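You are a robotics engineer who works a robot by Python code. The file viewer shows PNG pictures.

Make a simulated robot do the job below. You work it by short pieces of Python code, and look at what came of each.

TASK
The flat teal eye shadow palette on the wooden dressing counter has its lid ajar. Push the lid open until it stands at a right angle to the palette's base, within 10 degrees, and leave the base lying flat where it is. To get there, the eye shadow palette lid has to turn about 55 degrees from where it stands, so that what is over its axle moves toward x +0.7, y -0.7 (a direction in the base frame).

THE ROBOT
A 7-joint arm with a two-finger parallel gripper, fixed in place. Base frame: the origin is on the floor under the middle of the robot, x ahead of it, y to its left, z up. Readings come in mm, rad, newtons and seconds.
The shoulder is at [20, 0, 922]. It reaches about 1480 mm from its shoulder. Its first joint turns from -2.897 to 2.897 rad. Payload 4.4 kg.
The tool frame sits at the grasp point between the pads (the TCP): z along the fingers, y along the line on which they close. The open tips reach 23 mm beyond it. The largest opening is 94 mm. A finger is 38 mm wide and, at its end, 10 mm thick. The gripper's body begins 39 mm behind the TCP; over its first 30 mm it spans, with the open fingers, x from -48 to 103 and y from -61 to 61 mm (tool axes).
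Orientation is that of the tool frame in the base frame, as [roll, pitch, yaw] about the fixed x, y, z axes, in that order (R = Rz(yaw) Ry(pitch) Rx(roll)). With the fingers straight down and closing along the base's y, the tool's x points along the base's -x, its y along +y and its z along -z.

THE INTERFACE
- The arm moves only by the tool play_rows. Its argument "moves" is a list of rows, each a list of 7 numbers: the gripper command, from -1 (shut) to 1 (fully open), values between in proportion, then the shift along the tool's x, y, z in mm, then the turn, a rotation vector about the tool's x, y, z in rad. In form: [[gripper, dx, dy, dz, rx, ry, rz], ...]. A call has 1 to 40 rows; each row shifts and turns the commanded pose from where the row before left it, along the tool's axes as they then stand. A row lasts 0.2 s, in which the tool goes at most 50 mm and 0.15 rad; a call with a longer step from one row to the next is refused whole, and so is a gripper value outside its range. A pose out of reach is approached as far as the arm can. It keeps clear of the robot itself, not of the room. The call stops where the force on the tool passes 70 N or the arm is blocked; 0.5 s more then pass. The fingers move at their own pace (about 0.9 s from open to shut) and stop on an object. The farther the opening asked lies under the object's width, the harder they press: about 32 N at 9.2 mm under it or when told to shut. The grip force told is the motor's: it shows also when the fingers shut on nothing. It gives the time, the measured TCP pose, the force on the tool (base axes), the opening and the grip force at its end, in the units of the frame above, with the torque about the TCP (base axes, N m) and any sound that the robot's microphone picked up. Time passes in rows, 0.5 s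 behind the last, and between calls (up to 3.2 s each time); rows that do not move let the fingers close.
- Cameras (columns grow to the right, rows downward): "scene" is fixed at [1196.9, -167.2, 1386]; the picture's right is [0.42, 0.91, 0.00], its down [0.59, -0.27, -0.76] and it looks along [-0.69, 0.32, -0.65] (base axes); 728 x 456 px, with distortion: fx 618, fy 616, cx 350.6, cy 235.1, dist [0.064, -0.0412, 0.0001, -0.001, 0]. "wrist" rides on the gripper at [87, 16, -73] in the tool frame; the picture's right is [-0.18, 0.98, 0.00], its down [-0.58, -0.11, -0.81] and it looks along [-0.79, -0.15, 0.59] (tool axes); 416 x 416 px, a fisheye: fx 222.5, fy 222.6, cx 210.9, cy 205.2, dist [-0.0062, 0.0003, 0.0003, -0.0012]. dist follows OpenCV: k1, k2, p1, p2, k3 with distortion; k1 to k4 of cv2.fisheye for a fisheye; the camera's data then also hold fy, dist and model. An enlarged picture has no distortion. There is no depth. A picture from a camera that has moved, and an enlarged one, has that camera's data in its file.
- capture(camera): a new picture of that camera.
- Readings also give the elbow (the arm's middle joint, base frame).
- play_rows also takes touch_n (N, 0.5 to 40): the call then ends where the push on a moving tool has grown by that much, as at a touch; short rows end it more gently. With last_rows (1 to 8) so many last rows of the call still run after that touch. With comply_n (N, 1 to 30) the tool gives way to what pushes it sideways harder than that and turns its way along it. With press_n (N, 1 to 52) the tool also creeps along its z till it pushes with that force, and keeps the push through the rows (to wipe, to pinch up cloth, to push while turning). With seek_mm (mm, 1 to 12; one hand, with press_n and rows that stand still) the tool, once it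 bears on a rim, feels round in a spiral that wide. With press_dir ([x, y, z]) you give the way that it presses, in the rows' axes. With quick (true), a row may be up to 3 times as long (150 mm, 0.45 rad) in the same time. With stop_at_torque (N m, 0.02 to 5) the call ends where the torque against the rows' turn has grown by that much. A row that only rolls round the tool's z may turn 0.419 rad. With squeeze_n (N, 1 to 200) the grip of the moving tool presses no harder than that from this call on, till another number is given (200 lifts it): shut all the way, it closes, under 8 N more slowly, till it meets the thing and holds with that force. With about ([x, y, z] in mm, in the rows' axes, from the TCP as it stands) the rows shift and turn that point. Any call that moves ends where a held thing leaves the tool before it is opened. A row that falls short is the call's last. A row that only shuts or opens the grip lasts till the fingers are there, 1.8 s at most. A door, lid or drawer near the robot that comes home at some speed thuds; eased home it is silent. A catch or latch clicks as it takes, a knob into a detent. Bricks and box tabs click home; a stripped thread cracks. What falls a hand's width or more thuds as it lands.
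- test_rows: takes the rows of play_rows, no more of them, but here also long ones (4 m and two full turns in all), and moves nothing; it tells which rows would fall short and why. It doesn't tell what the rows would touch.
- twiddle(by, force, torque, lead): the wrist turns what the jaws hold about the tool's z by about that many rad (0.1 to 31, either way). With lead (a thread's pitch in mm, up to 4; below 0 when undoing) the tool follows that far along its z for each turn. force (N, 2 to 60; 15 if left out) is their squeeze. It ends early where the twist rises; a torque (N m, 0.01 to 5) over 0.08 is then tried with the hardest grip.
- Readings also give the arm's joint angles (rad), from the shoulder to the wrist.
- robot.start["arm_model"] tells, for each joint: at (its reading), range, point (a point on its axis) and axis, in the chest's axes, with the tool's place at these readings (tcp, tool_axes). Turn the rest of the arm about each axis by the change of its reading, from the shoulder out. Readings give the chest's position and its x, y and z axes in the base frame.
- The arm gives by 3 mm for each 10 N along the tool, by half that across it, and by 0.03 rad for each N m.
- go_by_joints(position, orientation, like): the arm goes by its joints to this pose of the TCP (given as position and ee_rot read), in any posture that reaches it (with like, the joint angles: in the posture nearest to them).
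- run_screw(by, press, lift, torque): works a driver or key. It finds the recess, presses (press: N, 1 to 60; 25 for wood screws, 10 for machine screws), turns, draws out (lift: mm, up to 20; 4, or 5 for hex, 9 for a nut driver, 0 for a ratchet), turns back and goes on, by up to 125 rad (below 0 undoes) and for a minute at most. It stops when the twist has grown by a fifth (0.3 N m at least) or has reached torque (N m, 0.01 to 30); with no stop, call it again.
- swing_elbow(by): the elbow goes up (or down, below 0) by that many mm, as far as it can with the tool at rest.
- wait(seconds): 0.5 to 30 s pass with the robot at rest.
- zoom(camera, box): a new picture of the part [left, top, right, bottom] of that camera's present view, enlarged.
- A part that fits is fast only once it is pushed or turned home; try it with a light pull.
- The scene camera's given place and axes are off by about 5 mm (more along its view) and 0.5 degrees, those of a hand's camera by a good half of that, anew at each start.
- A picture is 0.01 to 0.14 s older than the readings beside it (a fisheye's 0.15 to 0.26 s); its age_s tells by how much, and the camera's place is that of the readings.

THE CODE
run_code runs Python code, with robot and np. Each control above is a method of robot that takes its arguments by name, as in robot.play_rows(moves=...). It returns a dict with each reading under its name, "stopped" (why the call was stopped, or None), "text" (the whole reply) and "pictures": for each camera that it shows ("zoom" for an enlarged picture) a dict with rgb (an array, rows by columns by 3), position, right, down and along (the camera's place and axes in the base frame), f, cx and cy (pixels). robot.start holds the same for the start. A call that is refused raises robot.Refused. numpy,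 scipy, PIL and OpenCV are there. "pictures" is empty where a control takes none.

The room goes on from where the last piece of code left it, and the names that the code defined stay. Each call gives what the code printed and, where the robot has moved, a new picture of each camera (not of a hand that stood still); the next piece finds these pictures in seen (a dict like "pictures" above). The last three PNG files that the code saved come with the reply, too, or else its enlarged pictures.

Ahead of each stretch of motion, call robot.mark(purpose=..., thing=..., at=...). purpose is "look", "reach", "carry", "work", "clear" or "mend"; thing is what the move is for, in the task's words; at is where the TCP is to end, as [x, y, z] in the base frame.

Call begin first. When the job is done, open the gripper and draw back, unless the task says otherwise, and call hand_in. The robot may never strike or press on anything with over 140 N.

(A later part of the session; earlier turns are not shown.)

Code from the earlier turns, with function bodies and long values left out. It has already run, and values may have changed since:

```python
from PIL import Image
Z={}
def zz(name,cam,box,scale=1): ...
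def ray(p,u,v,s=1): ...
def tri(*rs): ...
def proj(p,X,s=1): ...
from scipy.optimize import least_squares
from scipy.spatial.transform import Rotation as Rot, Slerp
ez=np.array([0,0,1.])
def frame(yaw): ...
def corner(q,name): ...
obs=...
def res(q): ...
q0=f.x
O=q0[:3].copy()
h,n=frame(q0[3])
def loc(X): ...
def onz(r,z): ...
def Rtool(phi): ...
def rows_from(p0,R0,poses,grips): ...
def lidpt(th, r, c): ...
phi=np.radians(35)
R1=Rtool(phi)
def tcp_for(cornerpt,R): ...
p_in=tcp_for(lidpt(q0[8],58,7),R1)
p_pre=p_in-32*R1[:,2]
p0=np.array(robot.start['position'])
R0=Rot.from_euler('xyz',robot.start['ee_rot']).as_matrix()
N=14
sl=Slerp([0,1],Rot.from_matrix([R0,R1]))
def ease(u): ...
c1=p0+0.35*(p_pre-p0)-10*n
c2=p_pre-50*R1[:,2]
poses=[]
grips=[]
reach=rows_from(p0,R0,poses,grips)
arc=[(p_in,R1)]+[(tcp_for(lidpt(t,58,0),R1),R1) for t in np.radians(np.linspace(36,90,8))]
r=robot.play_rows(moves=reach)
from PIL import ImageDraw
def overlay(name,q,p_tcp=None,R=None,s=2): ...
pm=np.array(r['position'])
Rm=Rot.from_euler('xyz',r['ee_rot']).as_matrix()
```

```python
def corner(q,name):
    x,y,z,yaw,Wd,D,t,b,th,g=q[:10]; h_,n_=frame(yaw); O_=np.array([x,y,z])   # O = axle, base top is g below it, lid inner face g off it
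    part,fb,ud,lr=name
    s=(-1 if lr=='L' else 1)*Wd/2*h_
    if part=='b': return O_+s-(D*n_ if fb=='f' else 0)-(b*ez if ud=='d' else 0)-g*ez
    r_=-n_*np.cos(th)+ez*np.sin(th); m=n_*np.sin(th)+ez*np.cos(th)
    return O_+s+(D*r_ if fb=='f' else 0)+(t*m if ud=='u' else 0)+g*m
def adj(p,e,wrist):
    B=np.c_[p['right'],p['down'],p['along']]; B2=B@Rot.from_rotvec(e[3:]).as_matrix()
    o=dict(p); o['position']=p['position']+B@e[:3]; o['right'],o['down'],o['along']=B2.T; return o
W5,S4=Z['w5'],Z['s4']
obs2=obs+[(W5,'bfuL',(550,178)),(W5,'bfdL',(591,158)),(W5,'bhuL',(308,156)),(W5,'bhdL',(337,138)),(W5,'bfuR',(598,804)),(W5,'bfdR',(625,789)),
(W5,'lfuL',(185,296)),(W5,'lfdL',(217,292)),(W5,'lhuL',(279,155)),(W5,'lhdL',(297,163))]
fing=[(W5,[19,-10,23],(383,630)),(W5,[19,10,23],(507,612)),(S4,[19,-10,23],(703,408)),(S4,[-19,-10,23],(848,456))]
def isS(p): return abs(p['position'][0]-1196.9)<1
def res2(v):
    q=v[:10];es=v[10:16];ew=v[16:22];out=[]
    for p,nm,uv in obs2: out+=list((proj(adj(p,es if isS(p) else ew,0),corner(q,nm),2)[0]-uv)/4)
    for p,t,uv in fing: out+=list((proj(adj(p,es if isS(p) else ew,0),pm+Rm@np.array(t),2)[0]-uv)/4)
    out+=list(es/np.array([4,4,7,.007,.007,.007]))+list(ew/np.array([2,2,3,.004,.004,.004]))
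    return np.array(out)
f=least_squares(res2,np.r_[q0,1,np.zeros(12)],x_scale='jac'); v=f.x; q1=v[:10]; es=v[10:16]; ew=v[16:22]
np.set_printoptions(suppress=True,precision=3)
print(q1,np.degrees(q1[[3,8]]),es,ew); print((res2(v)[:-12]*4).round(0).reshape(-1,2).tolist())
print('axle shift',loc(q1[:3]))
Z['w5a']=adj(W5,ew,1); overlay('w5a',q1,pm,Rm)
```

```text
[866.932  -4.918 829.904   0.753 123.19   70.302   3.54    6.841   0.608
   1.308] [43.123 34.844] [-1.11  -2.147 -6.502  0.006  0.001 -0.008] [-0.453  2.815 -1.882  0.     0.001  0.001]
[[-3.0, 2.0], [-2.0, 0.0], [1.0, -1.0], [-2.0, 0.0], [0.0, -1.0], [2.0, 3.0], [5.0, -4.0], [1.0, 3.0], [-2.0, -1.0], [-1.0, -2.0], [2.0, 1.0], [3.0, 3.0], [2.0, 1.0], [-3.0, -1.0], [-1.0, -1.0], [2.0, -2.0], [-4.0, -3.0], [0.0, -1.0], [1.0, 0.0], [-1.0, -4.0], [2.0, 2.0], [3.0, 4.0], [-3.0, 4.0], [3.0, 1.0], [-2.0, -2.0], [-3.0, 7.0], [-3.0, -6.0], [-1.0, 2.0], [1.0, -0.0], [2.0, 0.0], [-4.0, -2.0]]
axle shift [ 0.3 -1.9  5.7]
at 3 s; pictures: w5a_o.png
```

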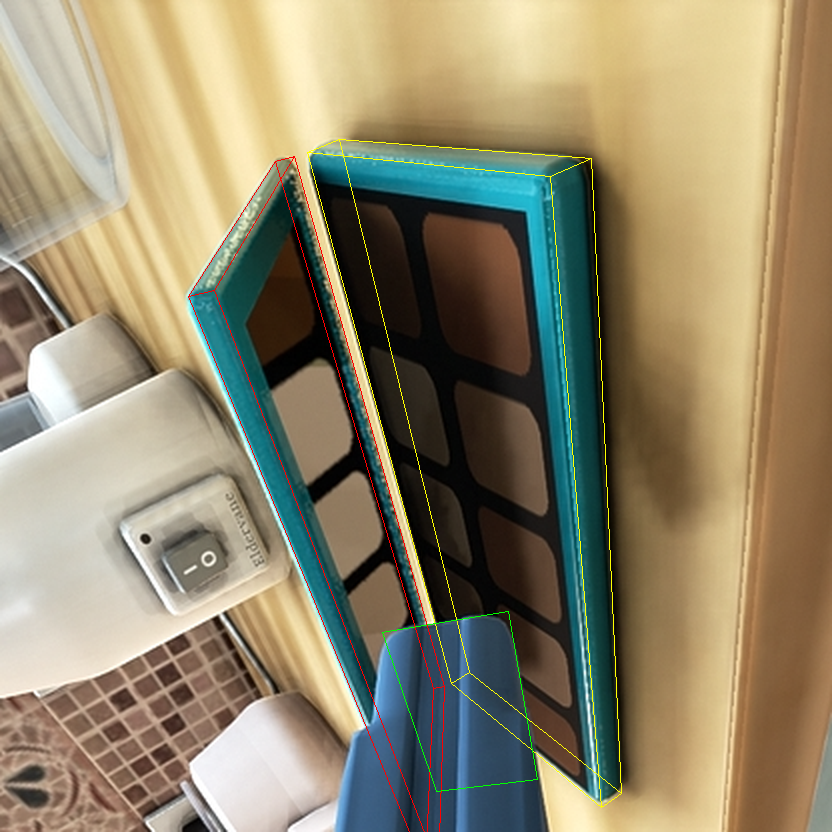

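```python
O=q1[:3].copy(); h,n=frame(q1[3]); g=q1[9]; th0=q1[8]
rr=60
p_in=tcp_for(lidpt(th0,rr+1,4),R1)
p_a=tcp_for(lidpt(th0,rr+16,6),R1)
print(loc(p_pre),loc(p_a),loc(p_in),'lower tip',loc(p_in+R1@[0,10,23]))
ins=[p_pre+(p_in-p_pre)*s for s in (0.12,0.38,0.66,0.88,1.0)]
ths=np.radians([34,37.5,41.5,46,50.5,55,59.5,63,65])
arc1=[tcp_for(lidpt(t,rr,-g),R1) for t in ths]
rows=rows_from(p_pre,R1,[(p,R1) for p in ins+arc1],[-1]*14); print(np.round(rows,1))
robot.mark(purpose='work',thing='eye shadow palette lid',at=arc1[-1].round(1).tolist())
r=robot.play_rows(moves=rows); print(r['text']); pc=arc1[-1]; print('cmd',pc)
pm2=np.array(r['position']);Rm2=Rot.from_euler('xyz',r['ee_rot']).as_matrix()
zz('s6','scene',[270,270,480,456],2); zz('w6','wrist',[110,10,340,240],2)
qq=q1.copy(); qq[8]=ths[-1]
Z['w6a']=adj(Z['w6'],ew,1); Z['s6a']=adj(Z['s6'],es,0)
overlay('w6a',qq,pm2,Rm2); overlay('s6a',qq,pm2,Rm2)
```

```text
[   0.4 -100.1   45.8] [  0.2 -90.4  43.5] [  0.2 -76.9  36.6] lower tip [  0.1 -63.8  15.2]
[[-1.   0.  -0.7  2.9  0.   0.   0. ]
 [-1.   0.  -1.5  6.3  0.   0.   0. ]
 [-1.   0.  -1.6  6.8  0.   0.   0. ]
 [-1.   0.  -1.3  5.3  0.   0.   0. ]
 [-1.   0.  -0.7  2.9  0.   0.   0. ]
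 [-1.  -0.  -4.4  1.   0.   0.   0. ]
 [-1.  -0.  -3.7  0.1  0.   0.   0. ]
 [-1.  -0.  -4.2  0.4  0.   0.   0. ]
 [-1.  -0.  -4.6  0.8  0.   0.   0. ]
 [-1.  -0.  -4.6  1.2  0.   0.   0. ]
 [-1.  -0.  -4.5  1.5  0.   0.   0. ]
 [-1.  -0.  -4.3  1.9  0.   0.   0. ]
 [-1.  -0.  -3.3  1.7  0.   0.   0. ]
 [-1.  -0.  -1.8  1.1  0.   0.   0. ]]
clock: 6.4
position: [835.2, 30.5, 888.8]
ee_rot: [-2.185, -0.001, -2.394]
ft_force: [-0.4, 0.5, 0.1]
moment: [-0.01, 0.0, -0.02]
finger_gap: 0.0
grasp_force: 22.3
joint angles: [-0.187, 0.136, 0.642, 1.726, -1.578, 0.764, 0.754]
elbow: [328.9, 57.5, 1464.7]
joints allow a turn about the tool's z of: [2.618, -3.84]
chest position: [0.9, -0.0, 922.2]
chest axes: [[1.0, 0.0, 0.0], [0.0, 1.0, 0.0], [0.0, 0.0, 1.0]]
cmd [833.726  30.77  889.836]
s6 {'position': array([1196.9, -167.2, 1386. ]), 'right': array([0.415, 0.91 , 0.   ]), 'down': array([ 0.59 , -0.27 , -0.761]), 'along': array([-0.692,  0.316, -0.649]), 'f': 1514.6, 'cx': 304.4, 'cy': -85.7, 'age_s': 0.115} (453, 728, 3)
w6 {'position': array([722.9,  21.2, 917.8]), 'right': array([-0.252,  0.54 , -0.803]), 'down': array([0.022, 0.832, 0.554]), 'along': array([ 0.968,  0.122, -0.221]), 'f': 246.1, 'cx': 173.5, 'cy': 368.9, 'age_s': 0.187} (416, 416, 3)
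at 6 s; pictures: scene, wrist, w6.png, w6a_o.png, s6a_o.png
```

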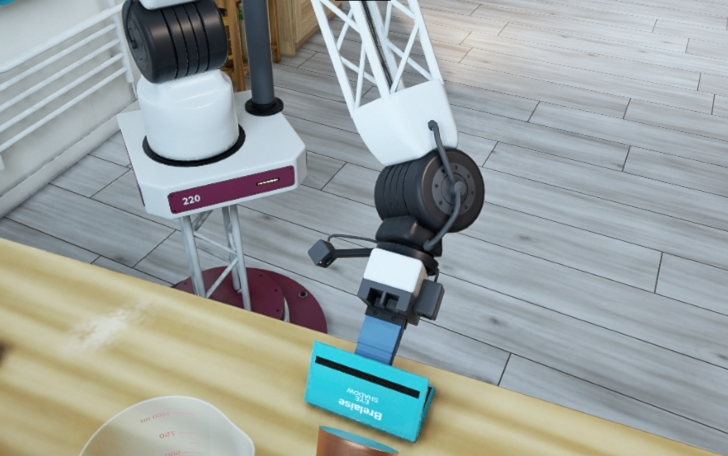

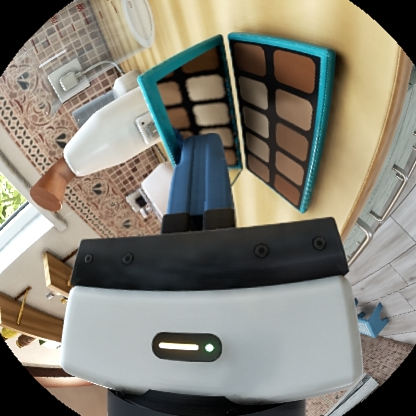

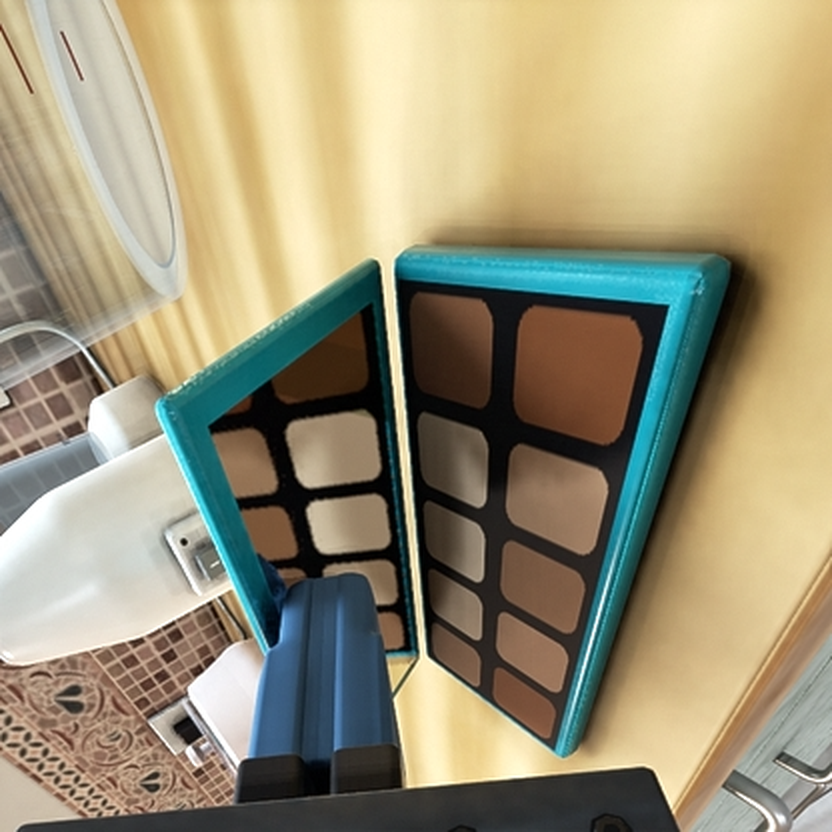

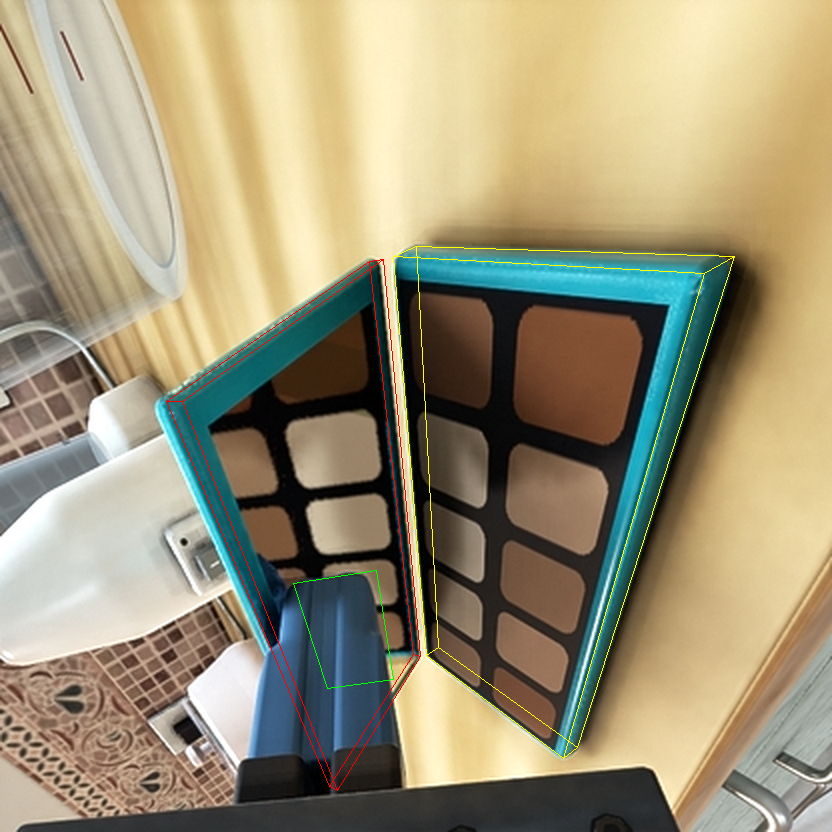

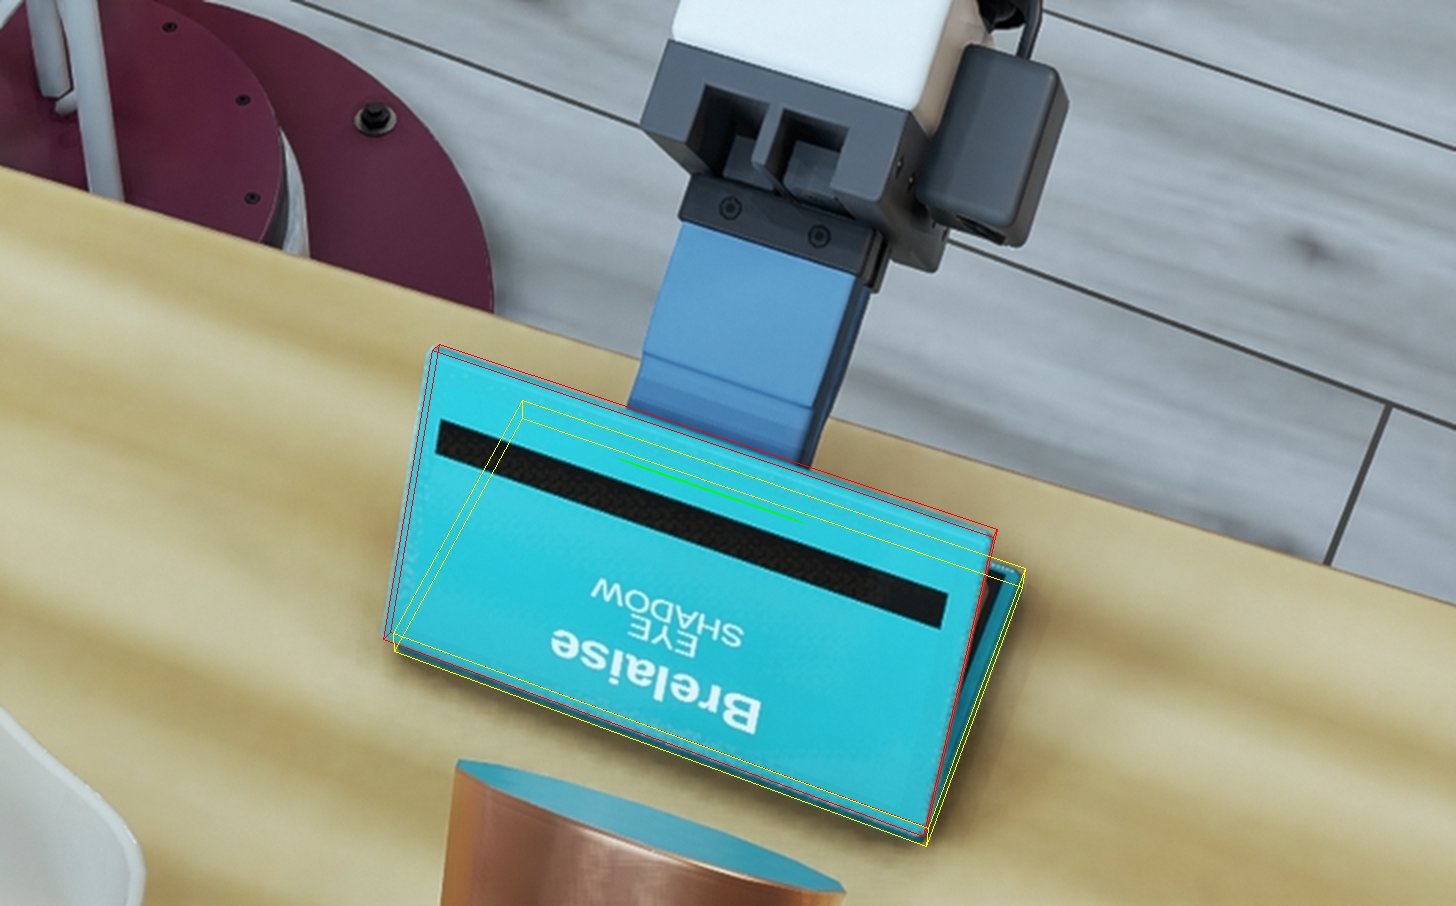

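```python
ths=np.radians([67,71,75.5,80,84,87,89])
arc2=[tcp_for(lidpt(t,rr,-g),R1) for t in ths]
rows=rows_from(pc,R1,[(p,R1) for p in arc2],[-1]*7)
robot.mark(purpose='work',thing='eye shadow palette lid',at=arc2[-1].round(1).tolist())
r=robot.play_rows(moves=rows); print(r['text']); pc=arc2[-1]; print('cmd',pc)
pm2=np.array(r['position']);Rm2=Rot.from_euler('xyz',r['ee_rot']).as_matrix()
zz('s7','scene',[270,290,480,456],2); zz('w7','wrist',[130,10,370,250],2)
qq=q1.copy(); qq[8]=np.pi/2
Z['w7a']=adj(Z['w7'],ew,1); Z['s7a']=adj(Z['s7'],es,0)
overlay('w7a',qq,pm2,Rm2); overlay('s7a',qq,pm2,Rm2)
```

```text
clock: 8.3
position: [850.0, 12.7, 894.8]
ee_rot: [-2.185, -0.001, -2.394]
ft_force: [0.1, -0.3, -0.8]
moment: [0.02, -0.01, 0.01]
finger_gap: 0.0
grasp_force: 22.6
joint angles: [-0.161, 0.15, 0.632, 1.705, -1.581, 0.749, 0.73]
elbow: [340.0, 51.4, 1462.2]
joints allow a turn about the tool's z of: [2.618, -3.84]
chest position: [0.9, -0.0, 922.2]
chest axes: [[1.0, 0.0, 0.0], [0.0, 1.0, 0.0], [0.0, 0.0, 1.0]]
cmd [850.427  12.937 894.918]
s7 {'position': array([1196.9, -167.2, 1386. ]), 'right': array([0.415, 0.91 , 0.   ]), 'down': array([ 0.59 , -0.27 , -0.761]), 'along': array([-0.692,  0.316, -0.649]), 'f': 1698.3, 'cx': 297.1, 'cy': -151.0, 'age_s': 0.123} (453, 728, 3)
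w7 {'position': array([739.9,   3.5, 923.1]), 'right': array([-0.251,  0.54 , -0.803]), 'down': array([0.022, 0.833, 0.553]), 'along': array([ 0.968,  0.121, -0.221]), 'f': 154.9, 'cx': 83.6, 'cy': 332.0, 'age_s': 0.195} (416, 416, 3)
at 8 s; pictures: scene, wrist, w7.png, w7a_o.png, s7a_o.png
```

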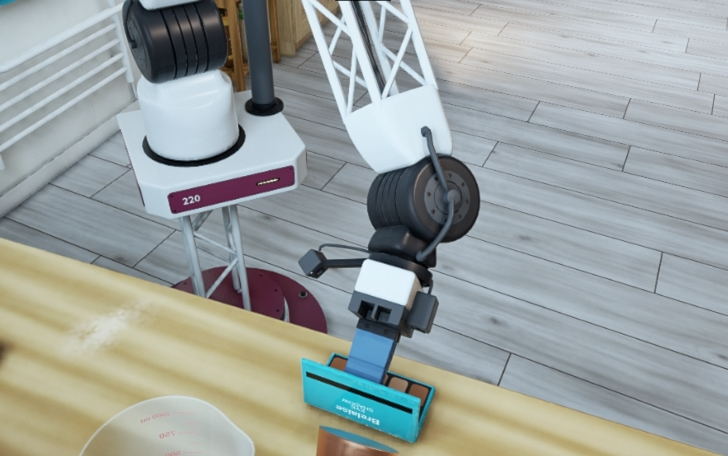

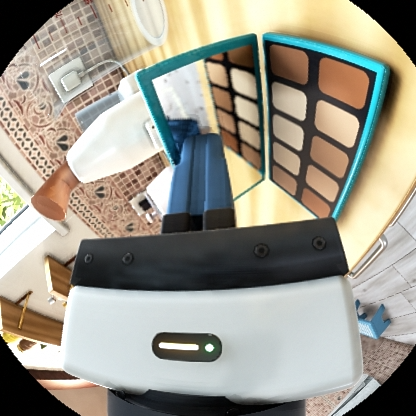

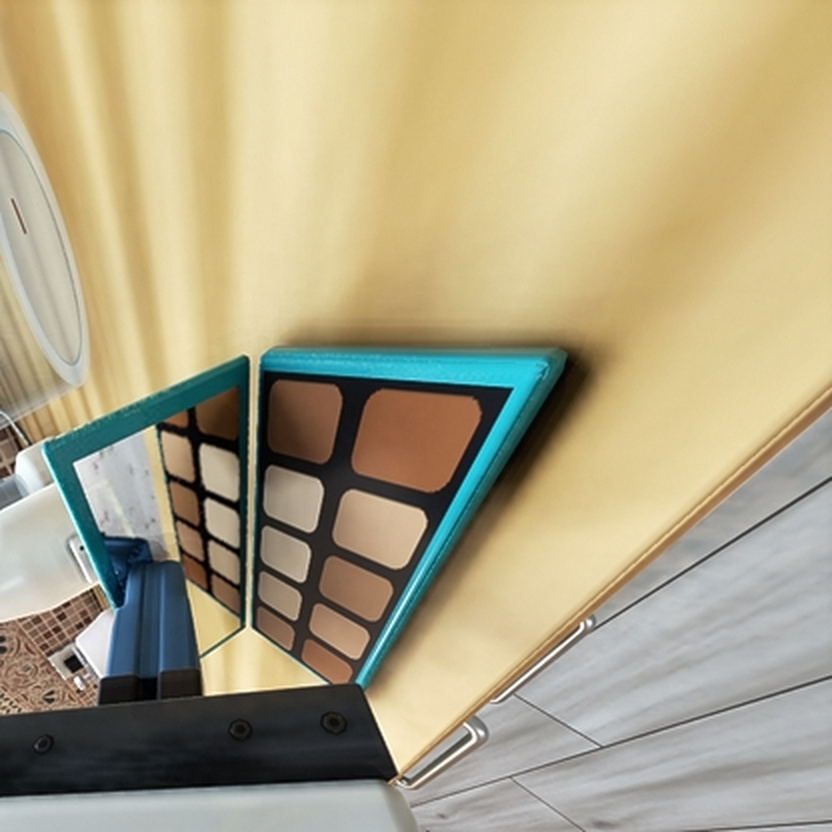

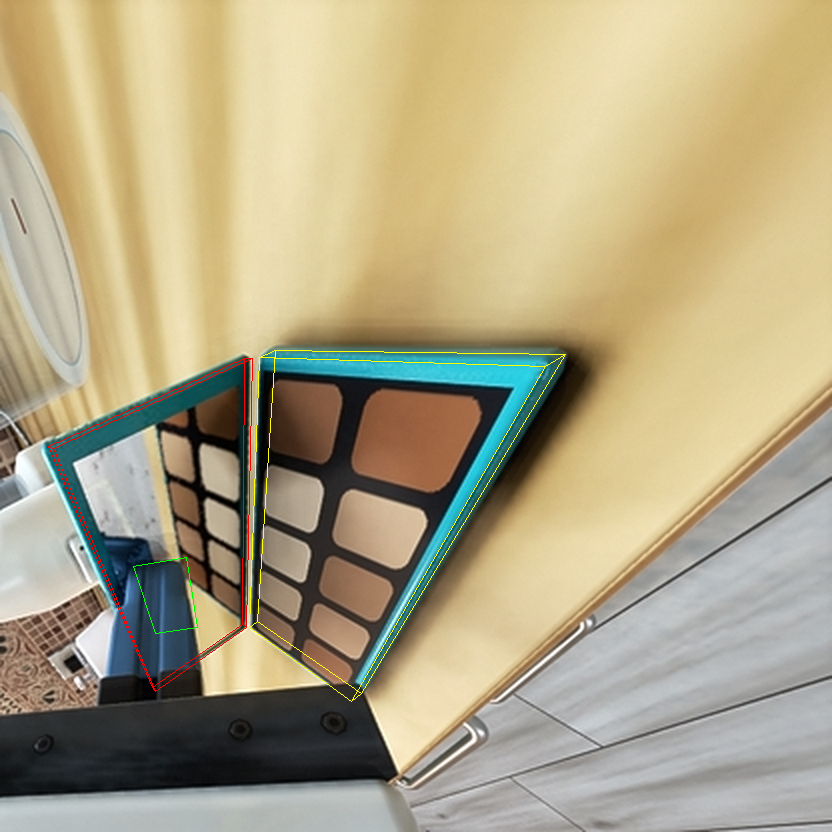

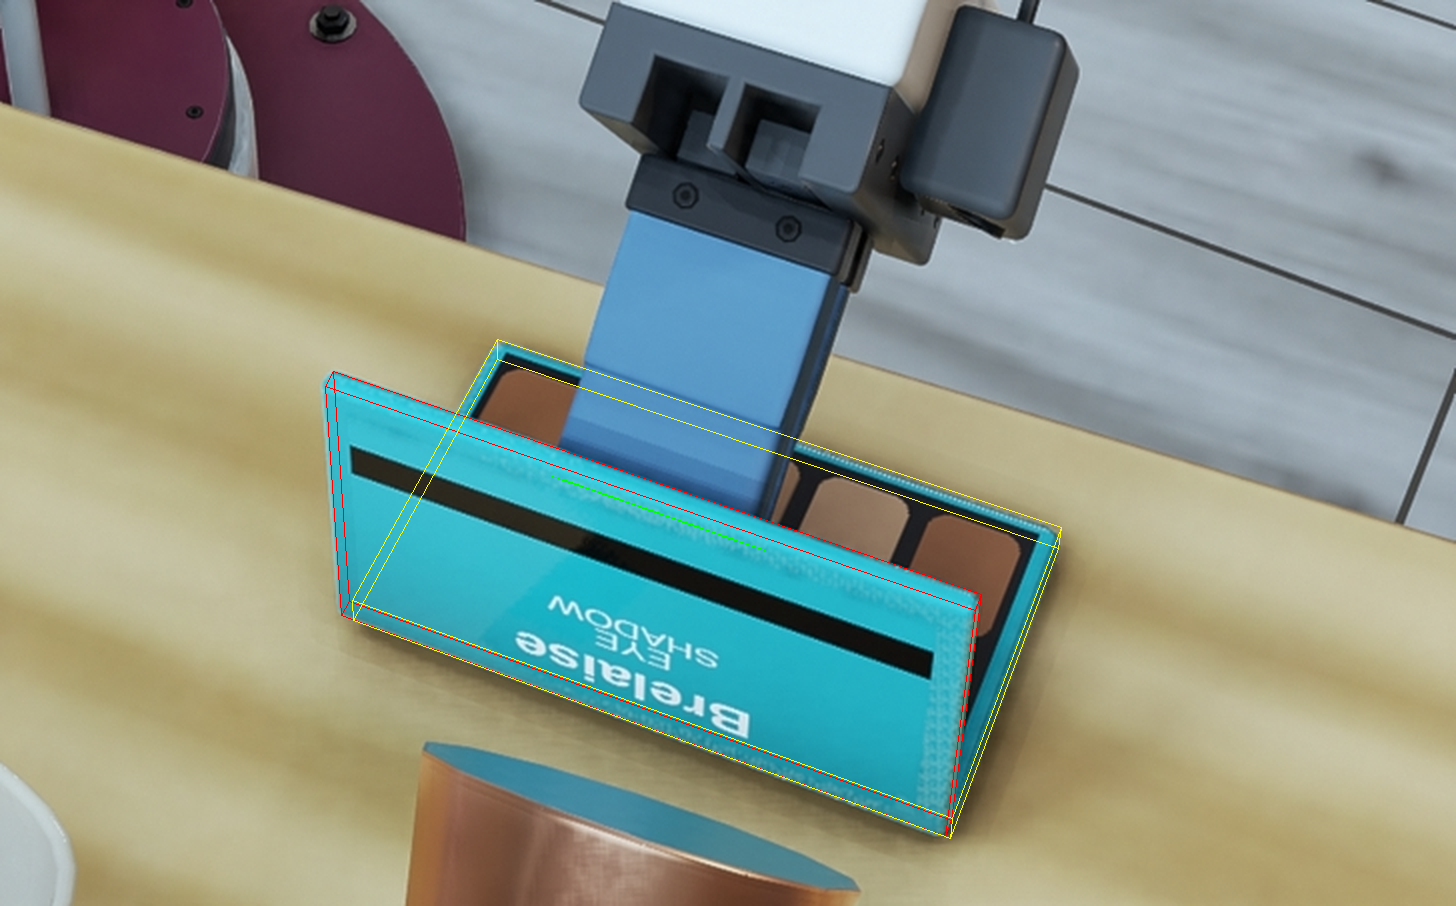

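```python
steps=[4,11,18,23,24,21,15,9,3]; gr=[-1,-1,-1,-0.5,0,0.5,1,1,1]
pend=pc-sum(steps)*R1[:,2]
robot.mark(purpose='clear',thing='eye shadow palette lid',at=pend.round(1).tolist())
r=robot.play_rows(moves=[[g_,0,0,-s,0,0,0] for g_,s in zip(gr,steps)]); print(r['text'])
zz('s8','scene',[290,335,450,456],2); zz('w8','wrist',[120,70,280,230],2)
Z['w8a']=adj(Z['w8'],ew,1); Z['s8a']=adj(Z['s8'],es,0)
overlay('w8a',qq); overlay('s8a',qq)
```

```text
clock: 10.4
position: [778.8, 88.5, 968.5]
ee_rot: [-2.182, 0.001, -2.39]
ft_force: [0.8, -0.1, -0.7]
moment: [-0.01, 0.02, 0.0]
finger_gap: 94.2
grasp_force: 0.0
joint angles: [-0.288, 0.023, 0.59, 1.815, -1.44, 0.831, 0.66]
elbow: [252.8, 66.6, 1510.1]
joints allow a turn about the tool's z of: [2.793, -3.665]
chest position: [0.9, -0.0, 922.2]
chest axes: [[1.0, 0.0, 0.0], [0.0, 1.0, 0.0], [0.0, 0.0, 1.0]]
s8 {'position': array([1196.9, -167.2, 1386. ]), 'right': array([0.415, 0.91 , 0.   ]), 'down': array([ 0.59 , -0.27 , -0.761]), 'along': array([-0.692,  0.316, -0.649]), 'f': 2334.8, 'cx': 290.8, 'cy': -377.6, 'age_s': 0.098} (453, 728, 3)
w8 {'position': array([667.5,  80.2, 995. ]), 'right': array([-0.248,  0.539, -0.805]), 'down': array([0.016, 0.833, 0.552]), 'along': array([ 0.969,  0.124, -0.216]), 'f': 475.5, 'cx': 239.3, 'cy': 357.7, 'age_s': 0.203} (416, 416, 3)
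at 10 s; pictures: scene, wrist, w8.png, w8a_o.png, s8a_o.png
```

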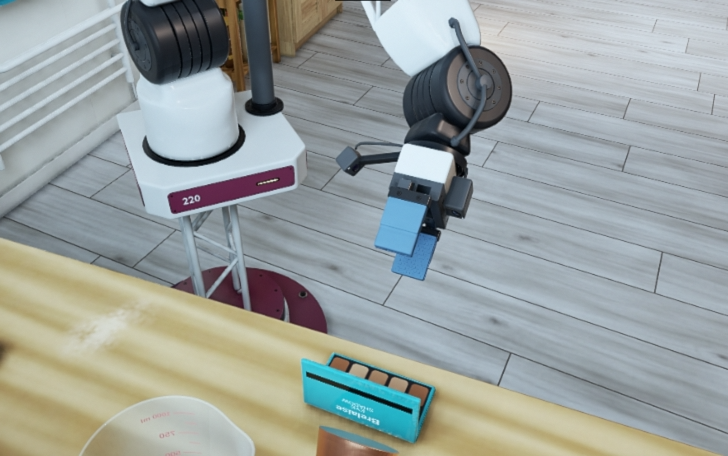

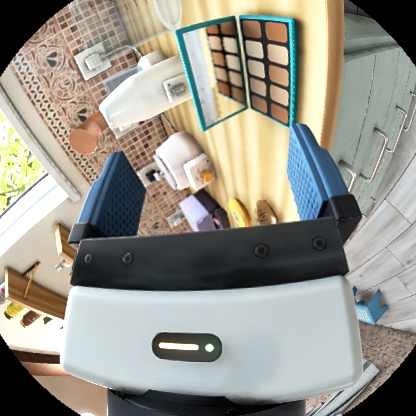

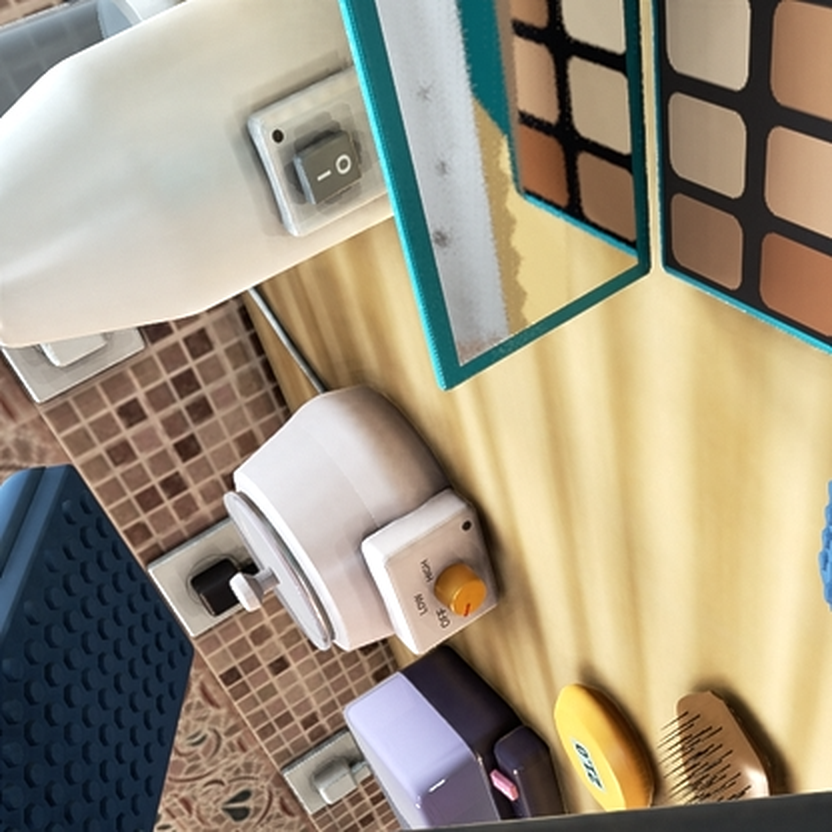

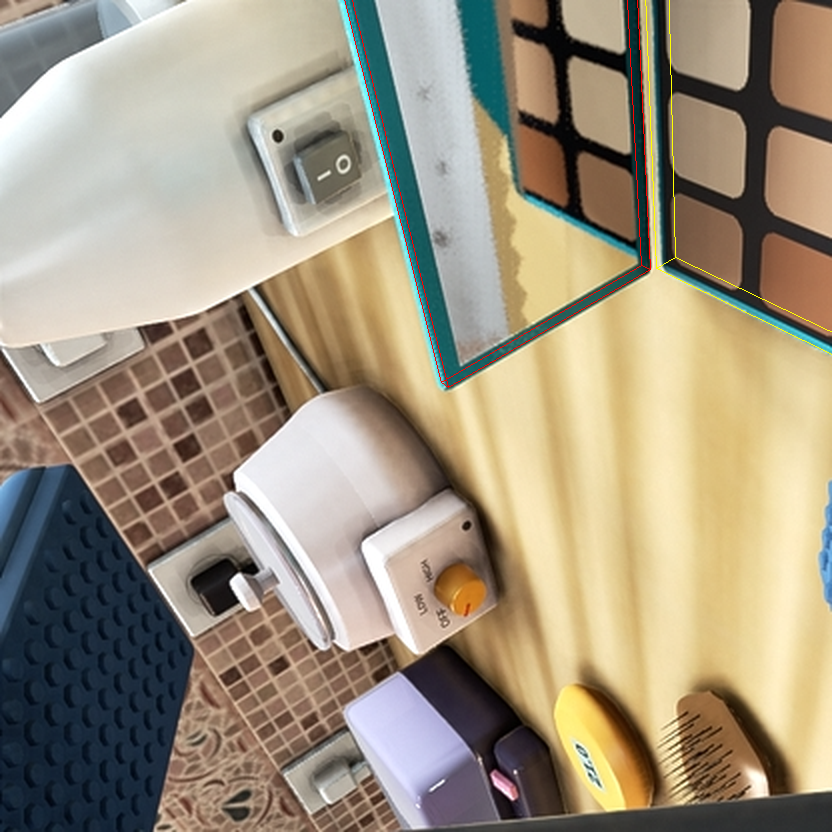

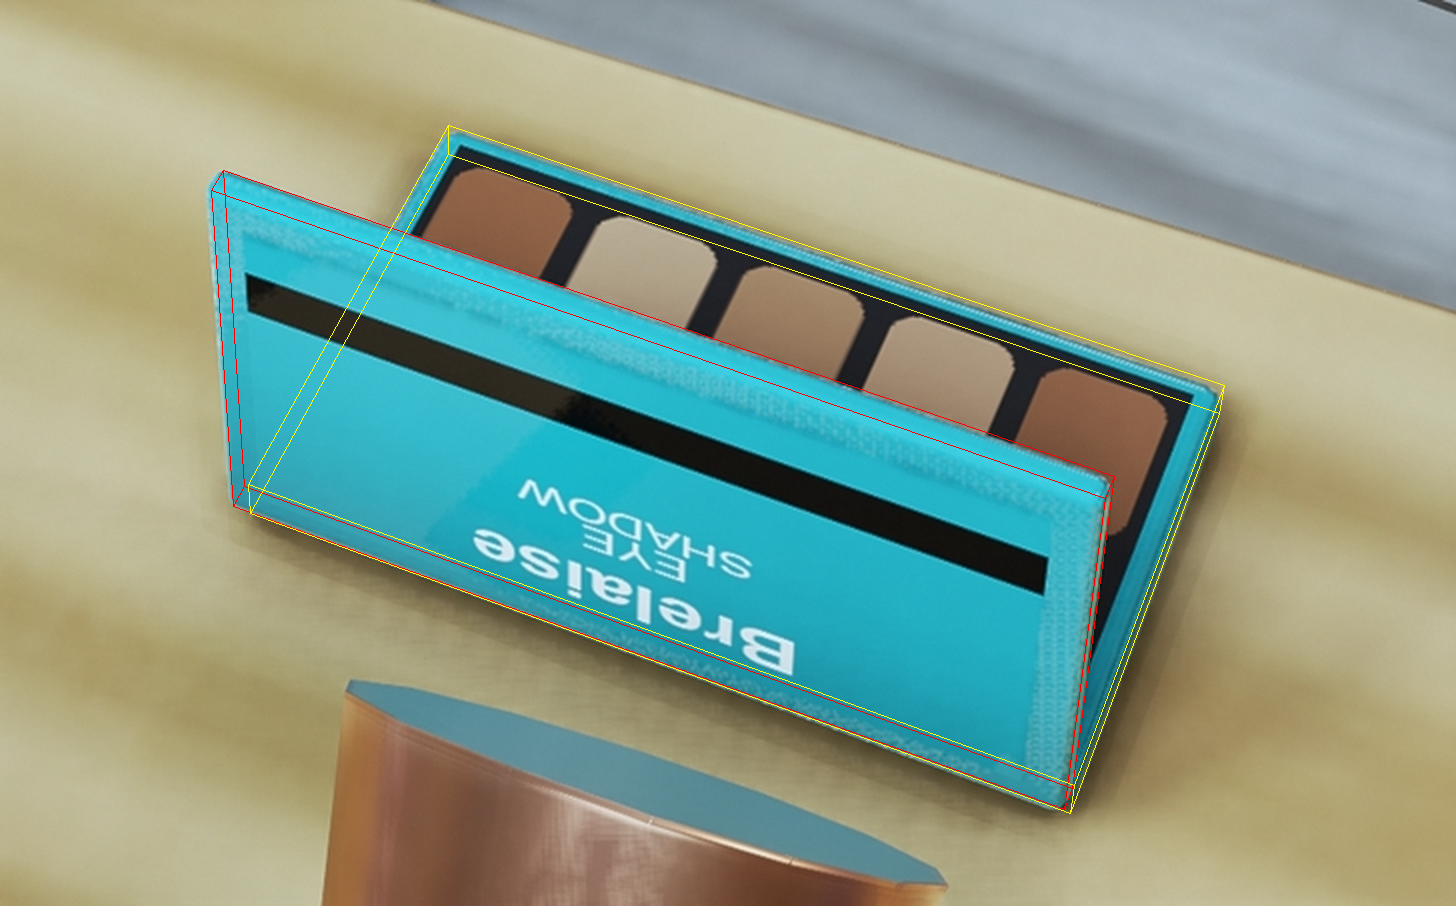

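Request:
hand_in()

```text
Handed in.
```

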